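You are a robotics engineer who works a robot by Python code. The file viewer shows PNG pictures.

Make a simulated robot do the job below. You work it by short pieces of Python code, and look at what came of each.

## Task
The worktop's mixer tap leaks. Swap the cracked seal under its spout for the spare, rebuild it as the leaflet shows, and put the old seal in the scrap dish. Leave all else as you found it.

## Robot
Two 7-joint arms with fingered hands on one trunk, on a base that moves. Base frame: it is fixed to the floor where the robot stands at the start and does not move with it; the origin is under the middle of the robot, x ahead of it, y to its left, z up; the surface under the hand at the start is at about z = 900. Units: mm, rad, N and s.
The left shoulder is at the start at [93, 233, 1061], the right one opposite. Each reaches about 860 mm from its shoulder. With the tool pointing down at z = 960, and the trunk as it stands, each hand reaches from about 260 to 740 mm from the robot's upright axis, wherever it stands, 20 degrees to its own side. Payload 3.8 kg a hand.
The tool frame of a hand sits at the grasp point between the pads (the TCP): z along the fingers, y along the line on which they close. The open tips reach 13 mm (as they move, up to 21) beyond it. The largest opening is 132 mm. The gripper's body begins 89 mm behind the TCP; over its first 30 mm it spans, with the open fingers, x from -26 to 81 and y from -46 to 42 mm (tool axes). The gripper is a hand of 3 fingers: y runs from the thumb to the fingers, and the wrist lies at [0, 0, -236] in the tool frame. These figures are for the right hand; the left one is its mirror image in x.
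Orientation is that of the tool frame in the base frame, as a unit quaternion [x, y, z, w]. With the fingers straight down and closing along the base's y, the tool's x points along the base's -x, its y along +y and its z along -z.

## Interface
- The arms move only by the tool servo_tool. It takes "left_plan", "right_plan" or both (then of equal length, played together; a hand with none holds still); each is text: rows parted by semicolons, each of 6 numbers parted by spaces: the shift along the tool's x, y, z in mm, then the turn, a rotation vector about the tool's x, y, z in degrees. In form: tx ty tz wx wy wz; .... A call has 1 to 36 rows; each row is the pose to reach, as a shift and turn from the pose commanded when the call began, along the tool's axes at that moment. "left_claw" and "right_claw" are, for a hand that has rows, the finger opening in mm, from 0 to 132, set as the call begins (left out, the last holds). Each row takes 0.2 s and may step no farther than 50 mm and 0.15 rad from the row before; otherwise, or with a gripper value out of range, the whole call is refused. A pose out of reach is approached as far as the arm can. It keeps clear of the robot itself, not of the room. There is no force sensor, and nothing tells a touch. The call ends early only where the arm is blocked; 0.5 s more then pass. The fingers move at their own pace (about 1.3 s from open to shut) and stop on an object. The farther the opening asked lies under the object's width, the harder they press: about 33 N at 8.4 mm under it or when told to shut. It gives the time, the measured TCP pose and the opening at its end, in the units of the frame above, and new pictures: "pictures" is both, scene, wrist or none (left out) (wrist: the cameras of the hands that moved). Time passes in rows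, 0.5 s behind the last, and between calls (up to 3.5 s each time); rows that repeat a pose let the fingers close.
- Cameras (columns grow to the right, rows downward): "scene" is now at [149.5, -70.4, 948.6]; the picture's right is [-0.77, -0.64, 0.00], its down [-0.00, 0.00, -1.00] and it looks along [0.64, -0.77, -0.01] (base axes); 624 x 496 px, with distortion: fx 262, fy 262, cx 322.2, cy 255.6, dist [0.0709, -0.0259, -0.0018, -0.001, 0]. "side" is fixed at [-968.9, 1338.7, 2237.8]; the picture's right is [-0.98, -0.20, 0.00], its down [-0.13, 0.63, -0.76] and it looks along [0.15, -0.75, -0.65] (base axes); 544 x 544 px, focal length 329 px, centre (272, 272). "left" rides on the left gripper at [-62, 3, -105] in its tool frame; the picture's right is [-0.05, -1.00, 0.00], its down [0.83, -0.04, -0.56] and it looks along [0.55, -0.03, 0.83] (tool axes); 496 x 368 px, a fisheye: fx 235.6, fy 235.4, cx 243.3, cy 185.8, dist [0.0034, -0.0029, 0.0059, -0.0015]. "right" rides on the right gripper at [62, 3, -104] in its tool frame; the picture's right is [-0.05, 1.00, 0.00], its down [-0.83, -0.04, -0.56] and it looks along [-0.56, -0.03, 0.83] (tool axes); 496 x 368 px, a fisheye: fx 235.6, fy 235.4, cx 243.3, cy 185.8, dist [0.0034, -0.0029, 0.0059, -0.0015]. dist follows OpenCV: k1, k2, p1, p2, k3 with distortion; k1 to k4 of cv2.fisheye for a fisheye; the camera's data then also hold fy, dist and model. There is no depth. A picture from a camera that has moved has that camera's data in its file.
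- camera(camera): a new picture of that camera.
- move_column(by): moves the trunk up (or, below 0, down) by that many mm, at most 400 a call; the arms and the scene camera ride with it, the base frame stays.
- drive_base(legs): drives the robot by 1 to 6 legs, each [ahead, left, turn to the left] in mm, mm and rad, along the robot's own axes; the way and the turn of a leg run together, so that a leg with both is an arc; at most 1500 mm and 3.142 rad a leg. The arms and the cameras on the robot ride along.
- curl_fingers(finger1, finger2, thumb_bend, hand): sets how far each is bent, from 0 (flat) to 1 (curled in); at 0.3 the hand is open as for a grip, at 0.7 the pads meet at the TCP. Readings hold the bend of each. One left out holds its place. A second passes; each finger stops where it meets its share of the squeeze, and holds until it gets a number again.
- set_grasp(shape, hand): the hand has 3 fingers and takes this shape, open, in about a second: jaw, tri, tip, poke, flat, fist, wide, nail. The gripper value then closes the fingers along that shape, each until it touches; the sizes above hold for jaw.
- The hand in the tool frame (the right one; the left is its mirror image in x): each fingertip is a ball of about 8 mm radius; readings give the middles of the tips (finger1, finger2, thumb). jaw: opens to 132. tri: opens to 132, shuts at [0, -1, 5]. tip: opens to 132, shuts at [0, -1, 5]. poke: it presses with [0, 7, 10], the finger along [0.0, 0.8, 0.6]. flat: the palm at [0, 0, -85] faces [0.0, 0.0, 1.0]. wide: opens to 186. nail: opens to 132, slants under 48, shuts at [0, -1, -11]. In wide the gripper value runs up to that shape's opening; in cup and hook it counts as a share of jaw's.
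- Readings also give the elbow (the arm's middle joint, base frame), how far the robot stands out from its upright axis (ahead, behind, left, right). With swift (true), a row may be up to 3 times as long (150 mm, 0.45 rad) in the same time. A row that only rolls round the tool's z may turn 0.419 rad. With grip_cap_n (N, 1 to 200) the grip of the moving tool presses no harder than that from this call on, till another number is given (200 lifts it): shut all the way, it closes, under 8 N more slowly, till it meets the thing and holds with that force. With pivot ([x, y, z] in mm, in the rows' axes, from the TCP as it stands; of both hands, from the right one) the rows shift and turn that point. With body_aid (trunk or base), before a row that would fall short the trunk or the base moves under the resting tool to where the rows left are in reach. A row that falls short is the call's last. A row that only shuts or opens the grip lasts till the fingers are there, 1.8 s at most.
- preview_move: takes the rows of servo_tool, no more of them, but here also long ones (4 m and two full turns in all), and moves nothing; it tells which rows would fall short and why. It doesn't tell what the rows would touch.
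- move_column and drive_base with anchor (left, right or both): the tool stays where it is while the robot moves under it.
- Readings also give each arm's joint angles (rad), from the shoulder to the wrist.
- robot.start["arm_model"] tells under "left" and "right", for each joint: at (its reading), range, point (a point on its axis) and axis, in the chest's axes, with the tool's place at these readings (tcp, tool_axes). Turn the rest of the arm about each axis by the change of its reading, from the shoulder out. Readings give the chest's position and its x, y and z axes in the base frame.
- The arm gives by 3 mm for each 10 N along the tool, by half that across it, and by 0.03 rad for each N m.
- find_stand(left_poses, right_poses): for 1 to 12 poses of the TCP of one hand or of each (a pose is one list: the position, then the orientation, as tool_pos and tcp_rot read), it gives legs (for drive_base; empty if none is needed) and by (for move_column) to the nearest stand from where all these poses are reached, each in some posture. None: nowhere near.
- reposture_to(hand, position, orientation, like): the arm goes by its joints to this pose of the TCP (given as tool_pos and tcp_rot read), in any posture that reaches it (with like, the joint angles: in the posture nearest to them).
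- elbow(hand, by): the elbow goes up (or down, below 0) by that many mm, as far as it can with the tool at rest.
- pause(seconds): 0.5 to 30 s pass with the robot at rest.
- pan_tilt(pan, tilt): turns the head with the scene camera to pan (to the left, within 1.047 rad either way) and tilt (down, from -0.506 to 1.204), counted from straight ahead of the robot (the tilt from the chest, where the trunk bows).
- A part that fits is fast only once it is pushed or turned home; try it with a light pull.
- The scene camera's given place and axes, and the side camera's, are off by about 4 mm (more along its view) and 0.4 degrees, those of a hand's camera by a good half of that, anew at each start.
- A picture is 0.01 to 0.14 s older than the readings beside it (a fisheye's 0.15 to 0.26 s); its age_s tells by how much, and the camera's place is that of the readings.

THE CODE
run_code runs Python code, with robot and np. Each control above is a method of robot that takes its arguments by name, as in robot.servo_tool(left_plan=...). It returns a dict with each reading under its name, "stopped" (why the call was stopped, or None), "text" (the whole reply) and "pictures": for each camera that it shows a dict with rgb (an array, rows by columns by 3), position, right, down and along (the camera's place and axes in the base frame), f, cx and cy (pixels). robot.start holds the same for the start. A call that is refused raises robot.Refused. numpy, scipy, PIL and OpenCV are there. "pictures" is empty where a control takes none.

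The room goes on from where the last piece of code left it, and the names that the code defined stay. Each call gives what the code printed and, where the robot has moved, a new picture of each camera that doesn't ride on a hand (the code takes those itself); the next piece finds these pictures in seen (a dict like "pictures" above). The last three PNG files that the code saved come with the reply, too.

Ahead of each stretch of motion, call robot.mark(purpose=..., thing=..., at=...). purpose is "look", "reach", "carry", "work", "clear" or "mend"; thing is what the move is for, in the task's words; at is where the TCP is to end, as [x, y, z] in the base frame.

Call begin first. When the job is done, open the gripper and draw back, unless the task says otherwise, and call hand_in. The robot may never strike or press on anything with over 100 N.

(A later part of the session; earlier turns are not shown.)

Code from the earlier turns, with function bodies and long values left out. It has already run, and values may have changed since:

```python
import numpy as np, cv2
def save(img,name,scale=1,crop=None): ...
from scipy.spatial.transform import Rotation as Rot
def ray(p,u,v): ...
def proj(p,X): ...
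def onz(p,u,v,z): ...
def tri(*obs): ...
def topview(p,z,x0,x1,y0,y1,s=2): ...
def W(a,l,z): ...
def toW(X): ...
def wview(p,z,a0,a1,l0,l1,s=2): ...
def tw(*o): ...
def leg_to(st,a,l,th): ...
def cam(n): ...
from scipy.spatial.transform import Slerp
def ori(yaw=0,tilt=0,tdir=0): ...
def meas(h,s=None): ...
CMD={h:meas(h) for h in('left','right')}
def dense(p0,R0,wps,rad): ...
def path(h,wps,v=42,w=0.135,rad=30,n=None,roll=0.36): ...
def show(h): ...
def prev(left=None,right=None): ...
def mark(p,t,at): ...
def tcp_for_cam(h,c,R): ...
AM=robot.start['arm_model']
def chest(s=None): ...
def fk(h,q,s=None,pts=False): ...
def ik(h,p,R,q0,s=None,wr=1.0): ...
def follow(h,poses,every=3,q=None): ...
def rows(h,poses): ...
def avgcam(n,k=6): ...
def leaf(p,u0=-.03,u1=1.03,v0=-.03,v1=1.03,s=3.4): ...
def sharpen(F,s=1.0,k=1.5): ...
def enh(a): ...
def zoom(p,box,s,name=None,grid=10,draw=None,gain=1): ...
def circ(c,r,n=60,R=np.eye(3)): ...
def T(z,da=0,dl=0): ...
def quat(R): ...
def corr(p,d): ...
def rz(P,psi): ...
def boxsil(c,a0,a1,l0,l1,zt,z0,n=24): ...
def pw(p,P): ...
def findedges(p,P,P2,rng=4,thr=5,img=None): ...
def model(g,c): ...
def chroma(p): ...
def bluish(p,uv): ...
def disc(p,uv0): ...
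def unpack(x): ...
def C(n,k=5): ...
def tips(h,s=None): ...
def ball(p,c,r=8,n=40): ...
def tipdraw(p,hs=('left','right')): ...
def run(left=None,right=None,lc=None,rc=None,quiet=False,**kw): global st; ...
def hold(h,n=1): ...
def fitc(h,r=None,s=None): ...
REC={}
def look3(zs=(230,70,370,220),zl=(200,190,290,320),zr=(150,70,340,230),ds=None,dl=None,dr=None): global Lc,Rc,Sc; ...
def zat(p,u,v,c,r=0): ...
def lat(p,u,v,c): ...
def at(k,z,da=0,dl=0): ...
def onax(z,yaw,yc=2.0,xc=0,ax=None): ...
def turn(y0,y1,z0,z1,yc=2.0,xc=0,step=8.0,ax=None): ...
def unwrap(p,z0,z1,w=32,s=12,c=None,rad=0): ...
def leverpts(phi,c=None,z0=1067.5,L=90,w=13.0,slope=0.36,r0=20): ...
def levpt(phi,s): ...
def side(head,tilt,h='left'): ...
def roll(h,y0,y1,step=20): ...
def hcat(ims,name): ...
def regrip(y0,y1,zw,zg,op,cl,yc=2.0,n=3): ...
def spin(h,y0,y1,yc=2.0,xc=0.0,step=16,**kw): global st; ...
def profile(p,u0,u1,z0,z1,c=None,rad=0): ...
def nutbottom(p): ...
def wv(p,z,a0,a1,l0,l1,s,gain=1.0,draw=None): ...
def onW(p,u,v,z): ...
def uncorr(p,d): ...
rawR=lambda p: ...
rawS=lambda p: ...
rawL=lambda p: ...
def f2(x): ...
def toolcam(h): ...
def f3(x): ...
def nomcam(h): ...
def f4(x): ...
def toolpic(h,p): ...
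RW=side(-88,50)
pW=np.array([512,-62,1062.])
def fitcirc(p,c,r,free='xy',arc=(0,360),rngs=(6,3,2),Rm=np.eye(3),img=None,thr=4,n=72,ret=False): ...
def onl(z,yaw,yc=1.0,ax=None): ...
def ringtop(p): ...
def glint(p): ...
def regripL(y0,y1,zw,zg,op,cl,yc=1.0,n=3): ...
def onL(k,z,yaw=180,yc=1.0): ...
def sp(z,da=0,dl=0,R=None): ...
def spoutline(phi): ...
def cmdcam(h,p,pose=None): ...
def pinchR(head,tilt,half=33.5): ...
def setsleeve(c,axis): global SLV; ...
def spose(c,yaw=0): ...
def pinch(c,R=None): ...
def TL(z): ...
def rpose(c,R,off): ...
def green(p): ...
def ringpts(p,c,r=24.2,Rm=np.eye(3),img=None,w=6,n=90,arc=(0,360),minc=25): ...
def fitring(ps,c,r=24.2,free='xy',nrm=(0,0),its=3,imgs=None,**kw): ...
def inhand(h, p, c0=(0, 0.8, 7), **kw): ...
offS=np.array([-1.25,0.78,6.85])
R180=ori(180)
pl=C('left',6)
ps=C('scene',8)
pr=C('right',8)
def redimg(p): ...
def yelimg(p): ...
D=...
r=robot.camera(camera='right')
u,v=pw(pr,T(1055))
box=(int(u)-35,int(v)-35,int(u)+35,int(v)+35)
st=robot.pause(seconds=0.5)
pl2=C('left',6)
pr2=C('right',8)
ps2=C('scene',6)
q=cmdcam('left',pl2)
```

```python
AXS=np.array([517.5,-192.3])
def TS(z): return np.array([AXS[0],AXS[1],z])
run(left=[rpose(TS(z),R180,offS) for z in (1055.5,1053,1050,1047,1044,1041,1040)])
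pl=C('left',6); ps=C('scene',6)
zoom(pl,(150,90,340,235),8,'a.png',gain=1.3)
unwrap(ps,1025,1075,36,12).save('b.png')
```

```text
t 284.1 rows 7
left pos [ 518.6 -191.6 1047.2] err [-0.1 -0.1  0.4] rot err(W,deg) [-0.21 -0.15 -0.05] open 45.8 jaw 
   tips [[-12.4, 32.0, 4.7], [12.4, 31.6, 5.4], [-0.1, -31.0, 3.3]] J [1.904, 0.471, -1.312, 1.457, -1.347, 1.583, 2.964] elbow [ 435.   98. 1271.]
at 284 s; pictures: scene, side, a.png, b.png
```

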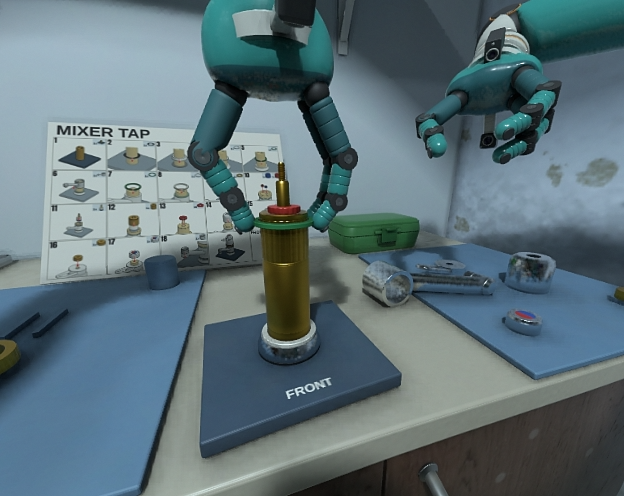

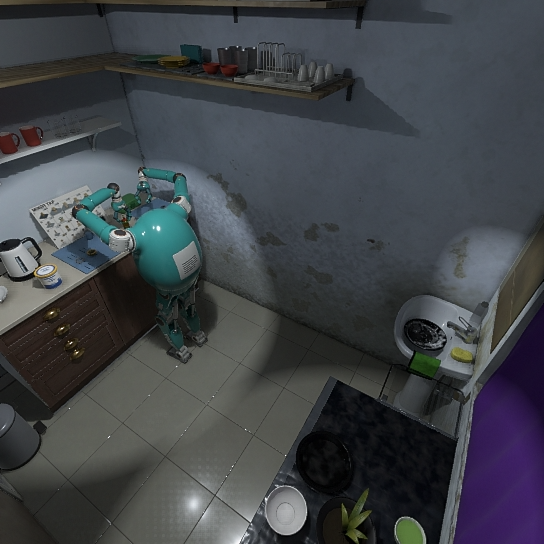

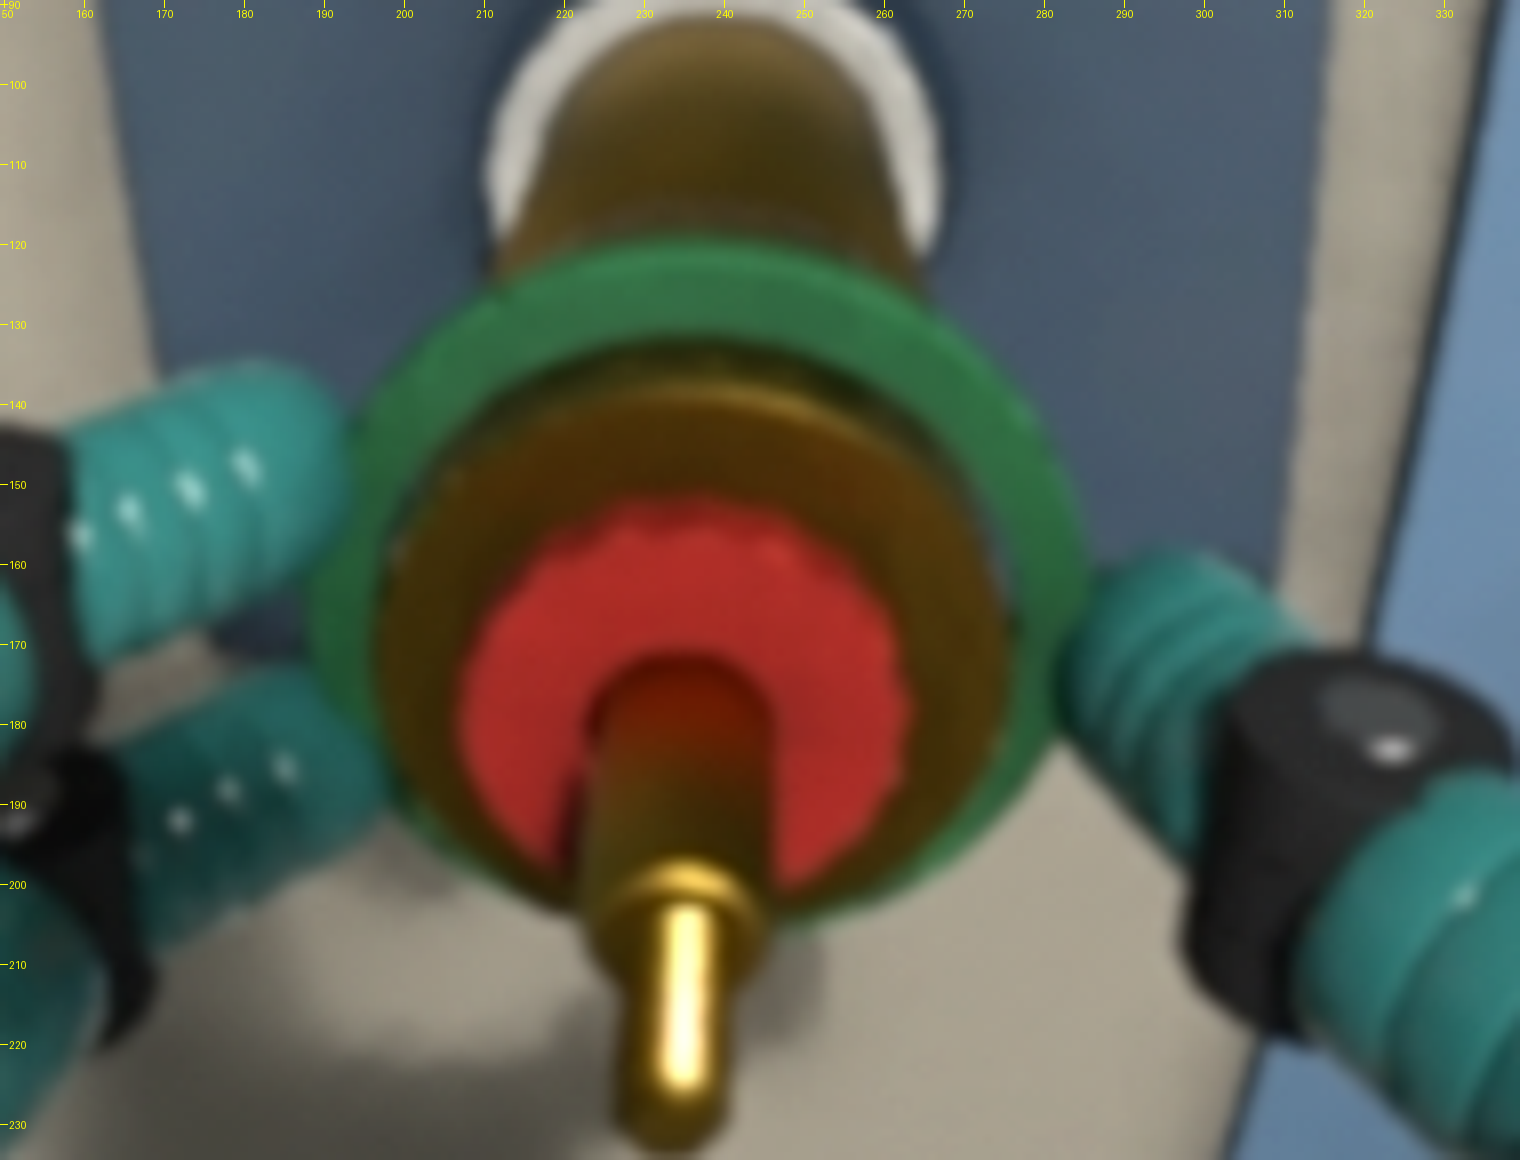

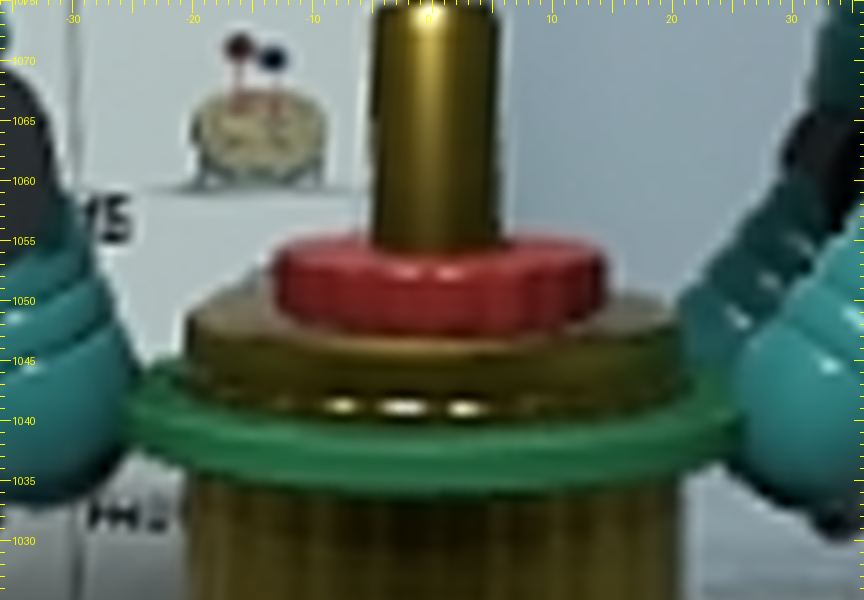

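```python
AXS=np.array([517.3,-192.7])
run(left=path('left',[rpose(TS(1003),R180,offS)],v=8))
ps0=C('scene',4)
run(left=hold('left',4),lc=70,grip_cap_n=200)
ps=C('scene',6)
hcat([unwrap(ps0,905,1025,40,8),unwrap(ps,905,1025,40,8)],'b.png')
```

```text
t 285.6 rows 6
left pos [ 516.9 -193.1 1010.3] err [-1.6 -1.1  0.4] rot err(W,deg) [-0.21 -0.15 -0.05] open 45.7 jaw 
   tips [[-12.4, 32.0, 4.7], [12.4, 31.6, 5.4], [-0.1, -31.0, 3.3]] J [1.854, 0.456, -1.351, 1.478, -1.395, 1.527, 2.978] elbow [ 440.   94. 1252.]
t 287.4 rows 4
left pos [ 516.9 -192.9 1010. ] err [-1.7 -0.9  0.1] rot err(W,deg) [-0.21 -0.15 -0.05] open 69.3 jaw 
   tips [[-11.3, 42.8, 4.5], [11.7, 42.4, 5.0], [0.5, -44.0, 4.2]] J [1.854, 0.454, -1.351, 1.48, -1.395, 1.527, 2.979] elbow [ 440.   94. 1252.]
at 287 s; pictures: scene, side, b.png
```

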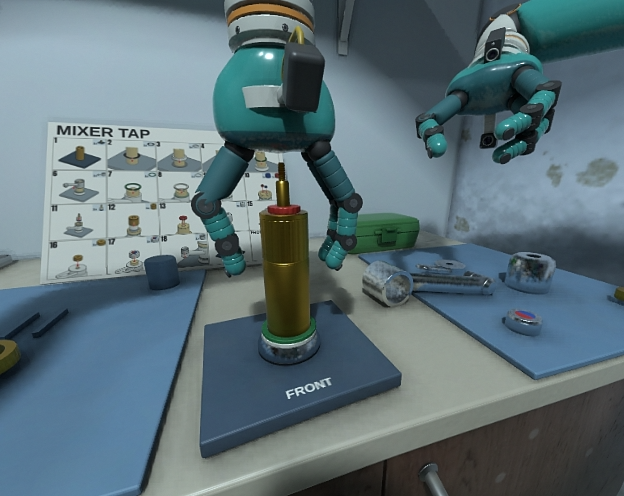

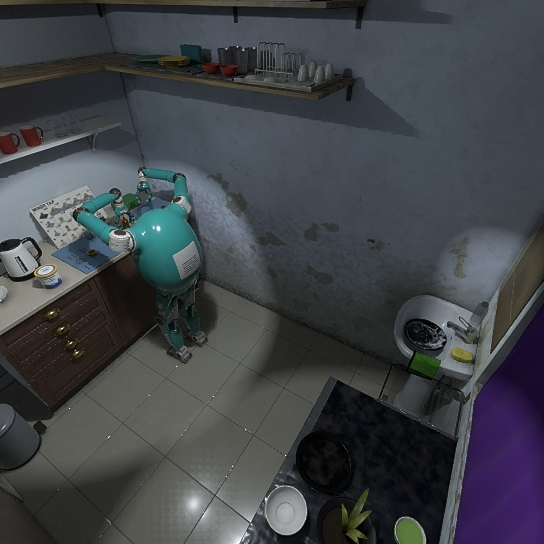

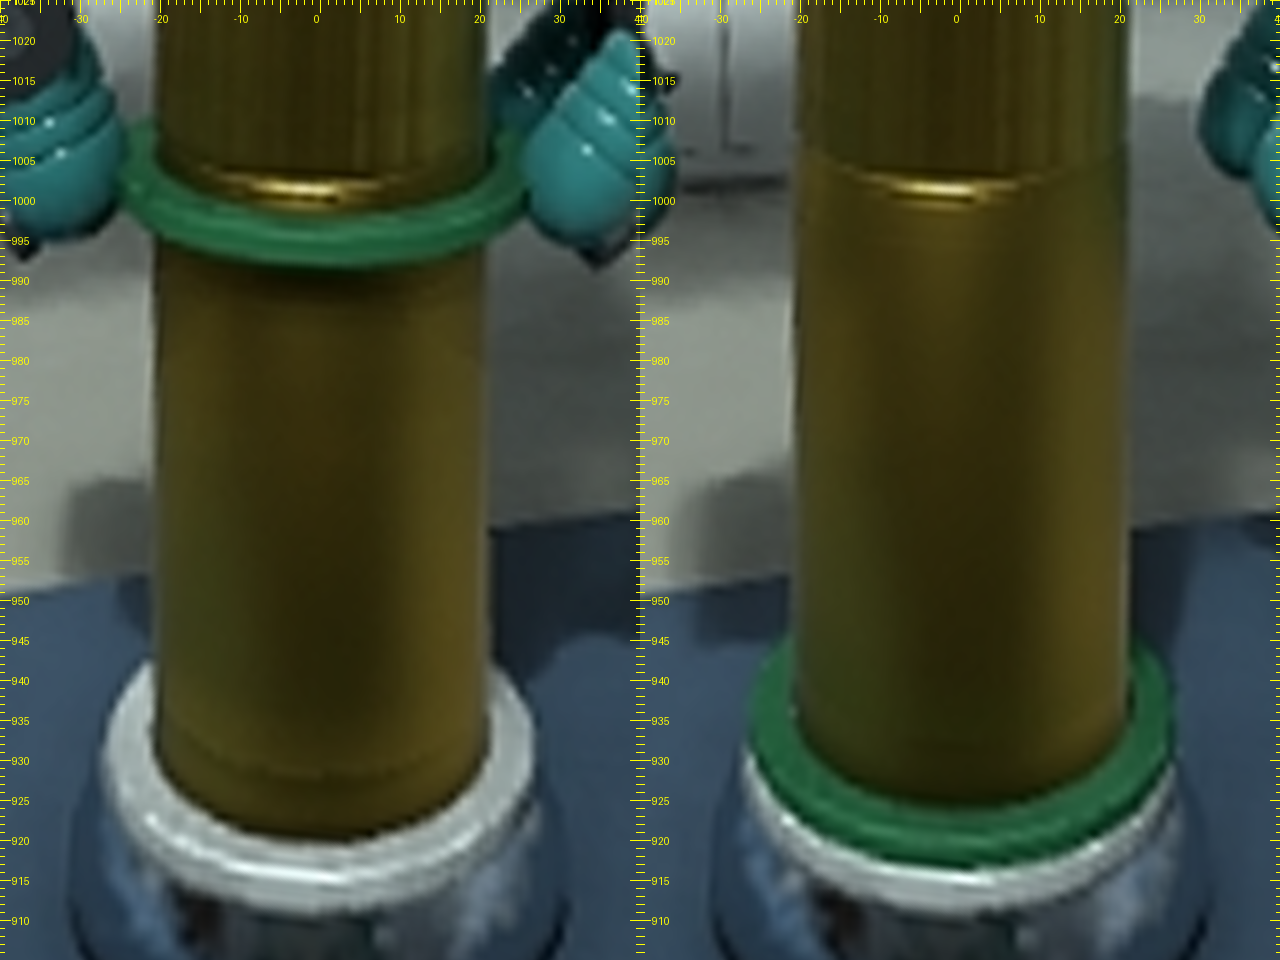

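```python
pl=C('left',8); ps=C('scene',10); PS1=ps; PL1=pl
zoom(ps,(350,245,560,345),9,'a.png',gain=1.2)
zoom(pl,(0,60,250,330),6,'b.png',gain=1.2)
wv(ps,925,480,720,-620,-300,5).save('c.png')
print({k:list(REC[k].keys()) for k in ['spout_pick','spout_up','spout_level']})
```

```text
{'spout_pick': ['cmd', 'L', 'S', 'R'], 'spout_up': ['cmd', 'L', 'S', 'R'], 'spout_level': ['cmd', 'L', 'S', 'R', 'SLV']}
at 287 s; pictures: a.png, b.png, c.png
```

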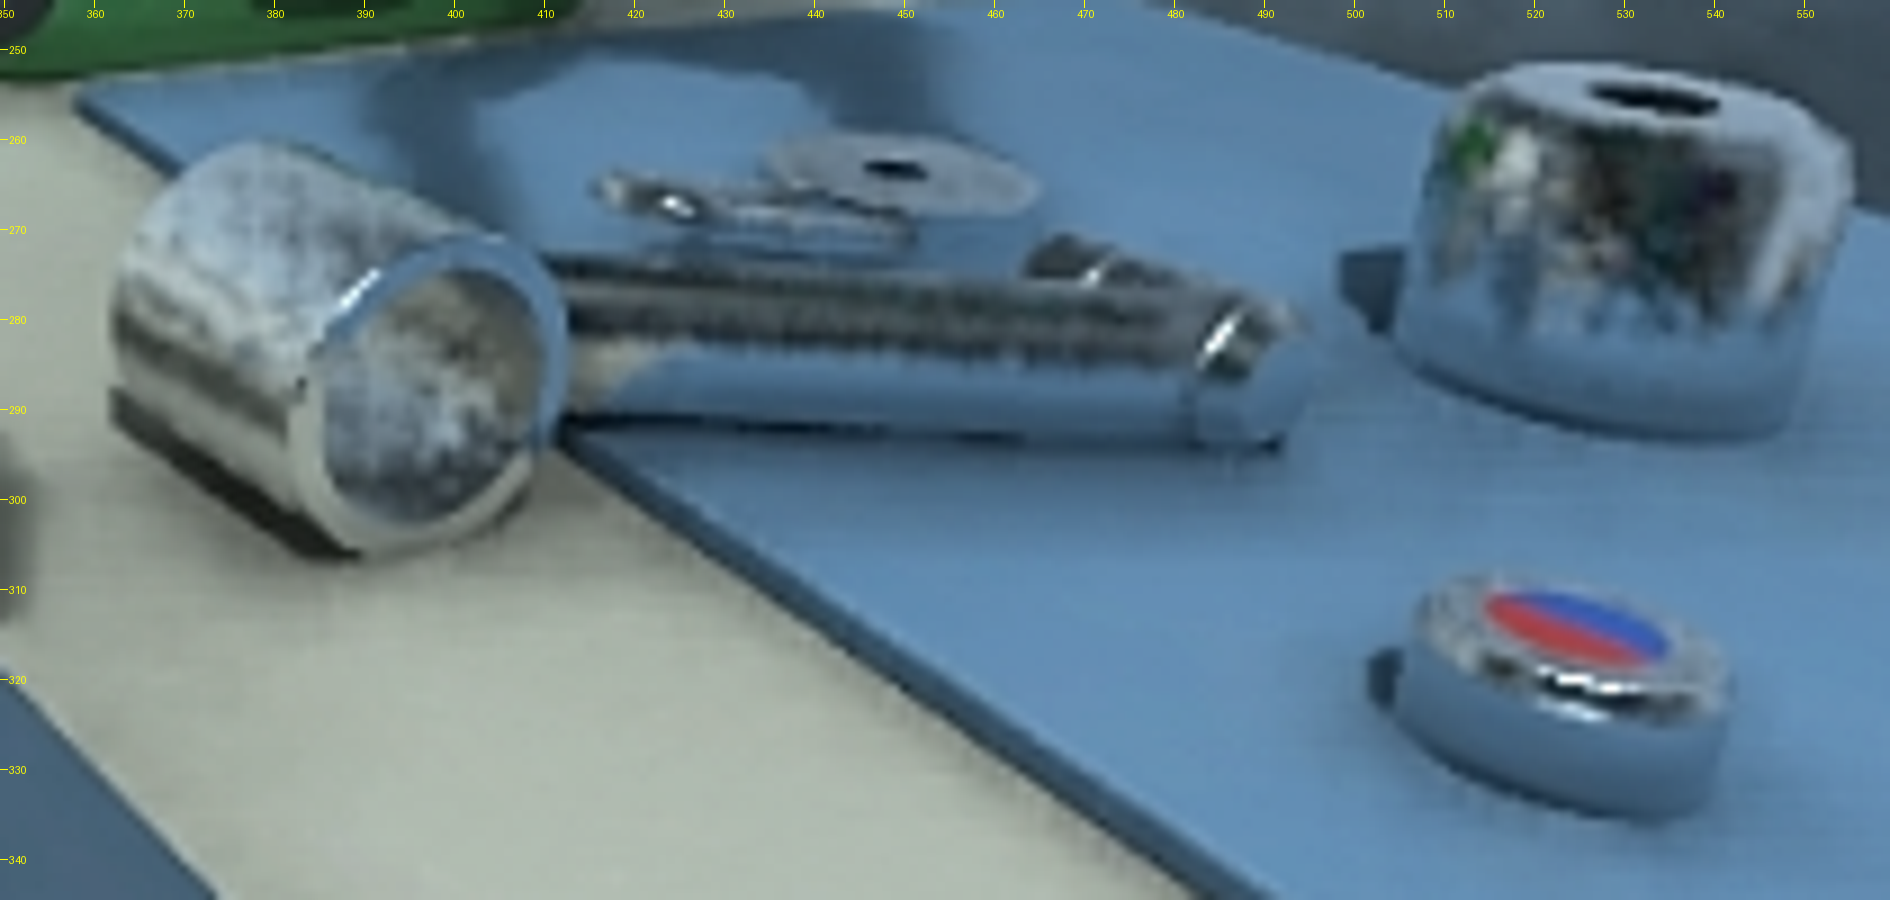

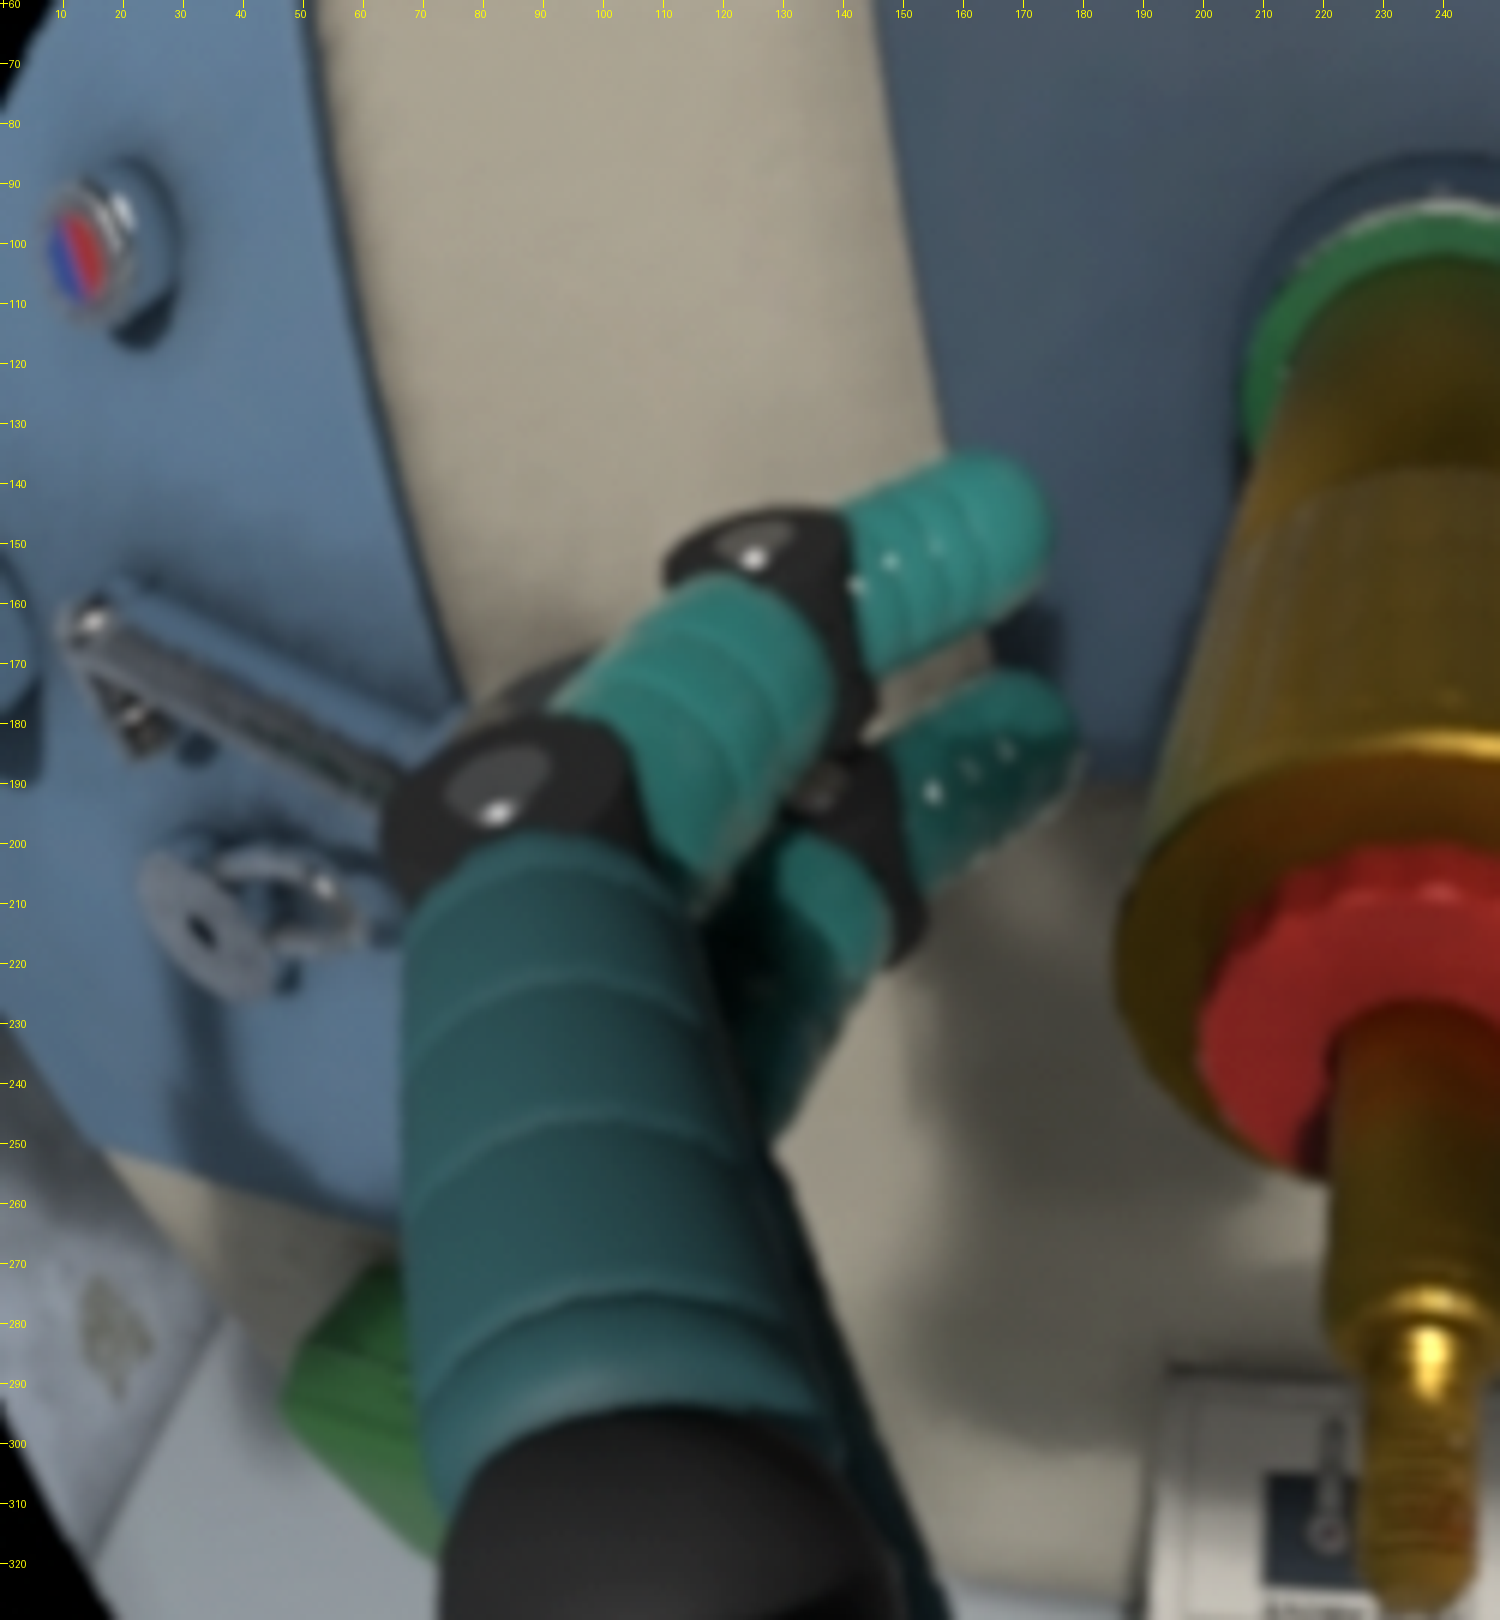

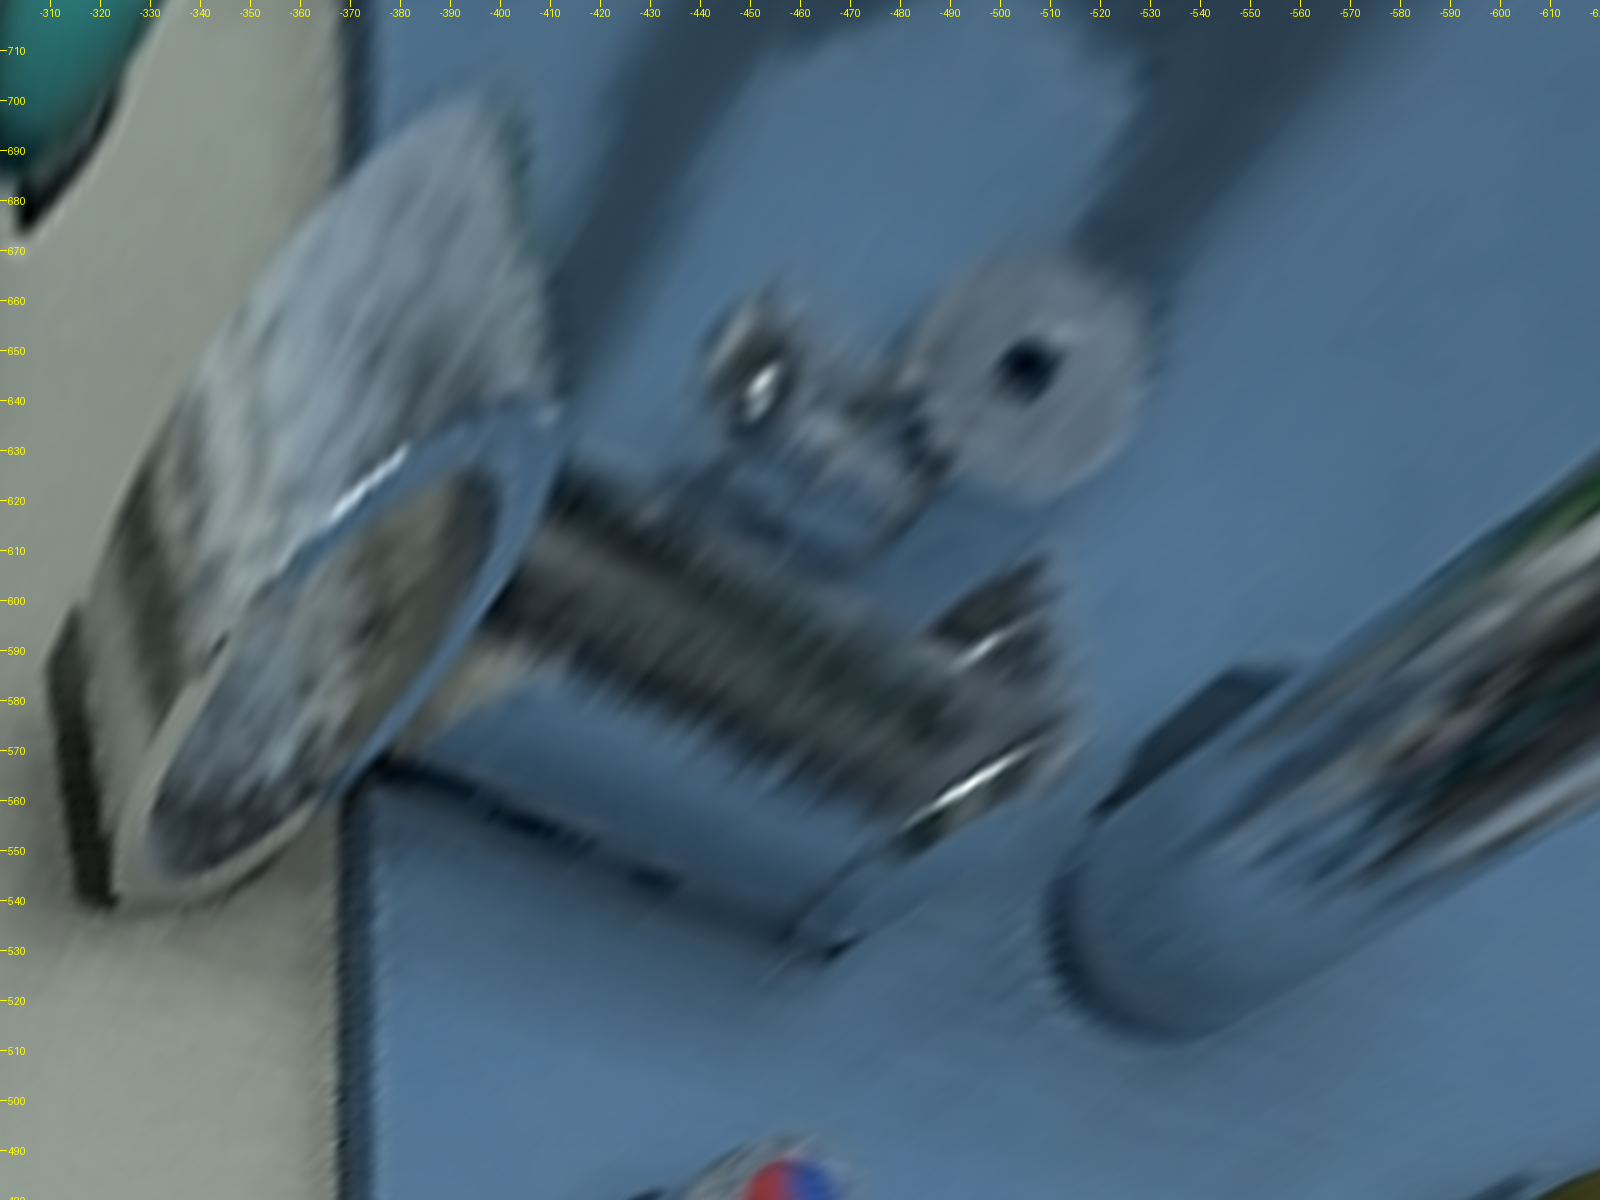

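```python
Rz=lambda d:Rot.from_euler('z',d,degrees=True).as_matrix()
def Qlying(hx,droop=2.5):
    xs=np.array([np.cos(np.radians(hx))*np.cos(np.radians(droop)),np.sin(np.radians(hx))*np.cos(np.radians(droop)),-np.sin(np.radians(droop))])
    zs=np.array([np.cos(np.radians(hx-90)),np.sin(np.radians(hx-90)),0]); return np.stack([xs,np.cross(zs,xs),zs],1)
Q0=Qlying(277.8); c0=np.array([598,-352,926.8])
gS=np.array([62,0,17.0])
print(c0+Q0@gS, AM['right']['range'], st['right_joint angles'])
for yaw,beta in [(250.3,10),(250.3,20),(250.3,30),(70.3,20)]:
    Rg=ori(yaw,beta,340.3); pg=c0+Q0@gS-Rg@[0,0,4.5]
    pl_=path('right',[(pg+[0,0,80],Rg)])
    q=np.array(st['right_joint angles'])
    for p,R in pl_+[(pg,Rg)]: q,e=ik('right',p,R,q)
    print(yaw,beta,len(pl_),np.round(q,2),round(e,1),np.round(fk('right',q,pts=True)[2][3]))
    for phi in(185,170,150):
        Qf=Rz(phi); Rf=Qf@Q0.T@Rg; qq=q.copy()
        pf=lambda z:T(z)+Qf@gS-Rf@[0,0,4.5]
        sl=Slerp([0,1],Rot.from_matrix([Rg,Rf]))
        for s in np.linspace(0,1,12): qq,e=ik('right',(pg+[0,0,80])*(1-s)+s*pf(1130),sl(s).as_matrix(),qq)
        q1=qq.copy();e1=e
        for z in np.linspace(1130,962,5): qq,e=ik('right',pf(z),Rf,qq)
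        print('   ',phi,np.round(Rf[:,2],2),'hi',np.round(q1,2),round(e1,1),'lo',np.round(qq,2),round(e,1),np.round(fk('right',qq,pts=True)[2][3]))
print(pW,np.round(RW,2))
```

```text
[ 589.564 -415.675  924.096] [[-1.15192, 2.96706], [-0.40143, 2.56563], [-2.56563, 2.56563], [0.03491, 2.51327], [-2.86234, 2.86234], [-2.00713, 2.00713], [-3.00197, 3.00197]] [1.497, 1.21, -1.197, 1.216, -0.546, 1.885, -0.131]
250.3 10 19 [ 1.45  1.24 -1.35  1.8  -1.69  1.33 -1.9 ] 0.0 [ 338. -606. 1214.]
    185 [-0.21  0.97 -0.15] hi [ 1.24  1.38 -1.07  1.98 -0.12  0.91 -1.05] 0.0 lo [ 0.98  1.19 -1.18  1.82 -0.23  0.91 -1.36] 0.0 [ 300. -627. 1115.]
    170 [ 0.05  0.99 -0.15] hi [ 1.15  1.48 -1.    2.22 -0.13  0.51 -0.99] 0.0 lo [ 0.81  1.25 -1.07  2.05 -0.24  0.53 -1.34] 0.0 [ 265. -646. 1104.]
    150 [ 0.38  0.91 -0.15] hi [ 1.37  1.54 -1.25  2.51 -0.34 -0.12 -0.71] 0.0 lo [ 0.68  1.22 -1.03  2.3  -0.74 -0.05 -0.88] 0.0 [ 246. -648. 1080.]
250.3 20 19 [ 1.43  1.28 -1.37  1.96 -1.92  1.29 -1.72] 0.0 [ 328. -615. 1214.]
    185 [-0.28  0.91 -0.3 ] hi [ 1.35  1.34 -1.07  1.91 -0.28  1.03 -0.86] 0.0 lo [ 1.08  1.18 -1.19  1.81 -0.41  0.96 -1.16] 0.0 [ 315. -620. 1133.]
    170 [-0.03  0.95 -0.3 ] hi [ 1.3   1.45 -1.04  2.15 -0.36  0.66 -0.7 ] 0.0 lo [ 0.97  1.27 -1.14  2.04 -0.47  0.58 -1.05] 0.0 [ 286. -641. 1132.]
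    150 [ 0.29  0.91 -0.3 ] hi [ 1.73  1.55 -1.53  2.43 -0.8   0.08 -0.12] 0.0 lo [ 1.13  1.32 -1.42  2.31 -1.11 -0.05 -0.32] 0.0 [ 291. -641. 1163.]
250.3 30 20 [ 1.42  1.3  -1.42  2.1  -2.17  1.28 -1.53] 0.0 [ 323. -619. 1213.]
    185 [-0.34  0.83 -0.44] hi [ 1.45  1.28 -1.08  1.84 -0.41  1.16 -0.72] 0.0 lo [ 1.19  1.16 -1.2   1.8  -0.57  1.03 -0.99] 0.0 [ 332. -609. 1150.]
    170 [-0.12  0.89 -0.44] hi [ 1.42  1.39 -1.06  2.06 -0.51  0.84 -0.5 ] 0.0 lo [ 1.12  1.25 -1.19  2.02 -0.66  0.69 -0.79] 0.0 [ 306. -630. 1154.]
    150 [ 0.2   0.87 -0.44] hi [ 1.55  1.48 -1.18  2.33 -0.98  0.43  0.15] 0.0 lo [ 1.27  1.32 -1.44  2.28 -1.31  0.15  0.01] 0.0 [ 305. -633. 1188.]
70.3 20 13 [ 1.53  1.29 -1.5   1.96 -1.89  1.22  1.45] 0.0 [ 330. -610. 1233.]
    185 [-0.28  0.91 -0.3 ] hi [ 1.46  1.37 -1.22  1.91 -0.2   1.01  2.2 ] 0.0 lo [ 1.18  1.21 -1.32  1.82 -0.31  0.93  1.89] 0.0 [ 322. -618. 1153.]
    170 [-0.03  0.95 -0.3 ] hi [ 1.42  1.48 -1.19  2.15 -0.26  0.64  2.34] 0.0 lo [ 1.07  1.29 -1.26  2.05 -0.34  0.55  1.98] 0.0 [ 293. -639. 1150.]
    150 [ 0.29  0.91 -0.3 ] hi [ 1.77  1.55 -1.58  2.43 -0.63  0.07  2.86] 0.0 lo [ 1.1   1.32 -1.39  2.31 -0.93 -0.04  2.64] 0.0 [ 289. -642. 1159.]
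[ 512.  -62. 1062.] [[ 0.02 -1.    0.03]
 [-0.64 -0.03 -0.77]
 [ 0.77 -0.   -0.64]]
at 287 s; pictures: none, as the robot has not moved
```

```python
Rg=ori(250.3,20,340.3); pg=c0+Q0@gS-Rg@[0,0,4.5]
p0,R0=CMD['left']
pL=path('left',[(np.array([p0[0],p0[1],1112]),R0),(pW+[0,0,45],ori(135,30,-88)),(pW,RW)],v=36,rad=25)
pR=path('right',[(pg-Rg@[0,0,65],Rg)],v=36)
prev(left=pL,right=pR); print(len(pL),len(pR)); print(np.round([p for p,R in pL]))
```

```text
19 rows: every row is in reach
left fingertips at the last pose, as now bent (base frame): [[418.0, -220.0, 1049.0], [414.0, -234.0, 1068.0], [498.0, -253.0, 1059.0]]
right fingertips at the last pose, as now bent (base frame): [[418.0, -588.0, 994.0], [402.0, -605.0, 994.0], [371.0, -563.0, 976.0]]
17 19
[[ 519. -192. 1027.]
 [ 519. -192. 1063.]
 [ 518. -190. 1098.]
 [ 518. -177. 1110.]
 [ 517. -160. 1111.]
 [ 516. -141. 1110.]
 [ 515. -123. 1109.]
 [ 514. -104. 1109.]
 [ 513.  -86. 1108.]
 [ 512.  -70. 1104.]
 [ 512.  -65. 1099.]
 [ 512.  -63. 1094.]
 [ 512.  -62. 1087.]
 [ 512.  -62. 1080.]
 [ 512.  -62. 1073.]
 [ 512.  -62. 1066.]
 [ 512.  -62. 1062.]]
at 287 s; pictures: scene, side
```

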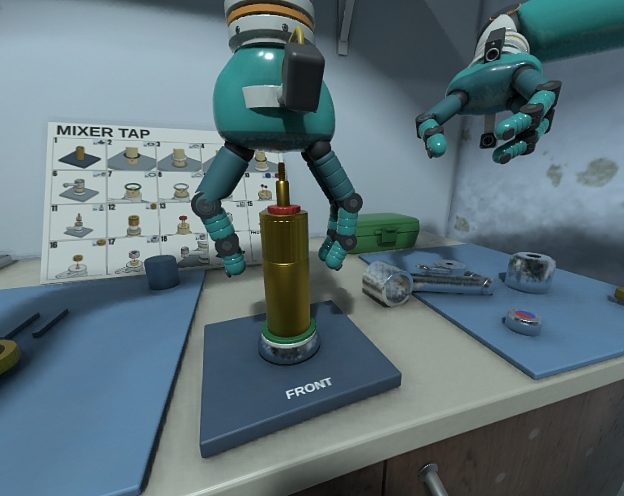

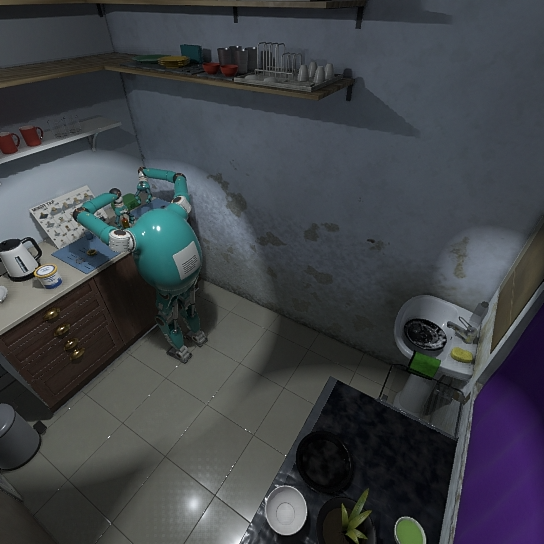

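```python
pL=path('left',[(np.array([p0[0],p0[1],1118]),R0),(pW+[0,0,48],ori(135,30,-88)),(pW,RW)],v=36,rad=22)
pR=path('right',[(pg-Rg@[0,0,65],Rg)],v=36)+[(pg-Rg@[0,0,65],Rg)]
mark('mend','spout',pg)
run(left=pL,right=pR,rc=56)
pr=C('right',8); ps=C('scene',8); pl=C('left',8); PR2,PS2,PL2=pr,ps,pl
zoom(pr,(100,0,400,300),5,'a.png',gain=1.2)
wv(cmdcam('right',pr),924,500,700,-540,-300,6,gain=1.2).save('b.png')
```

```text
t 291.6 rows 20
left pos [ 510.3  -62.  1061. ] err [-1.7 -0.  -1. ] rot err(W,deg) [-0.19 -0.04 -0.16] open 69.3 jaw 
   tips [[-11.3, 42.8, 4.5], [11.7, 42.4, 5.0], [0.5, -44.0, 4.2]] J [1.101, 1.14, -0.705, 1.99, -1.183, 1.054, 0.991] elbow [ 330.  352. 1145.]
right pos [ 566.7 -408.4  989.7] err [-0.5 -0.7  0.3] rot err(W,deg) [ 0.14 -0.09  0.18] open 55.2 jaw 
   tips [[12.2, 35.2, 4.6], [-12.3, 35.1, 5.2], [-0.1, -37.3, 4.1]] J [1.604, 1.358, -1.407, 2.061, -1.784, 1.344, -1.702] elbow [ 314. -617. 1258.]
at 292 s; pictures: scene, side, a.png, b.png
```

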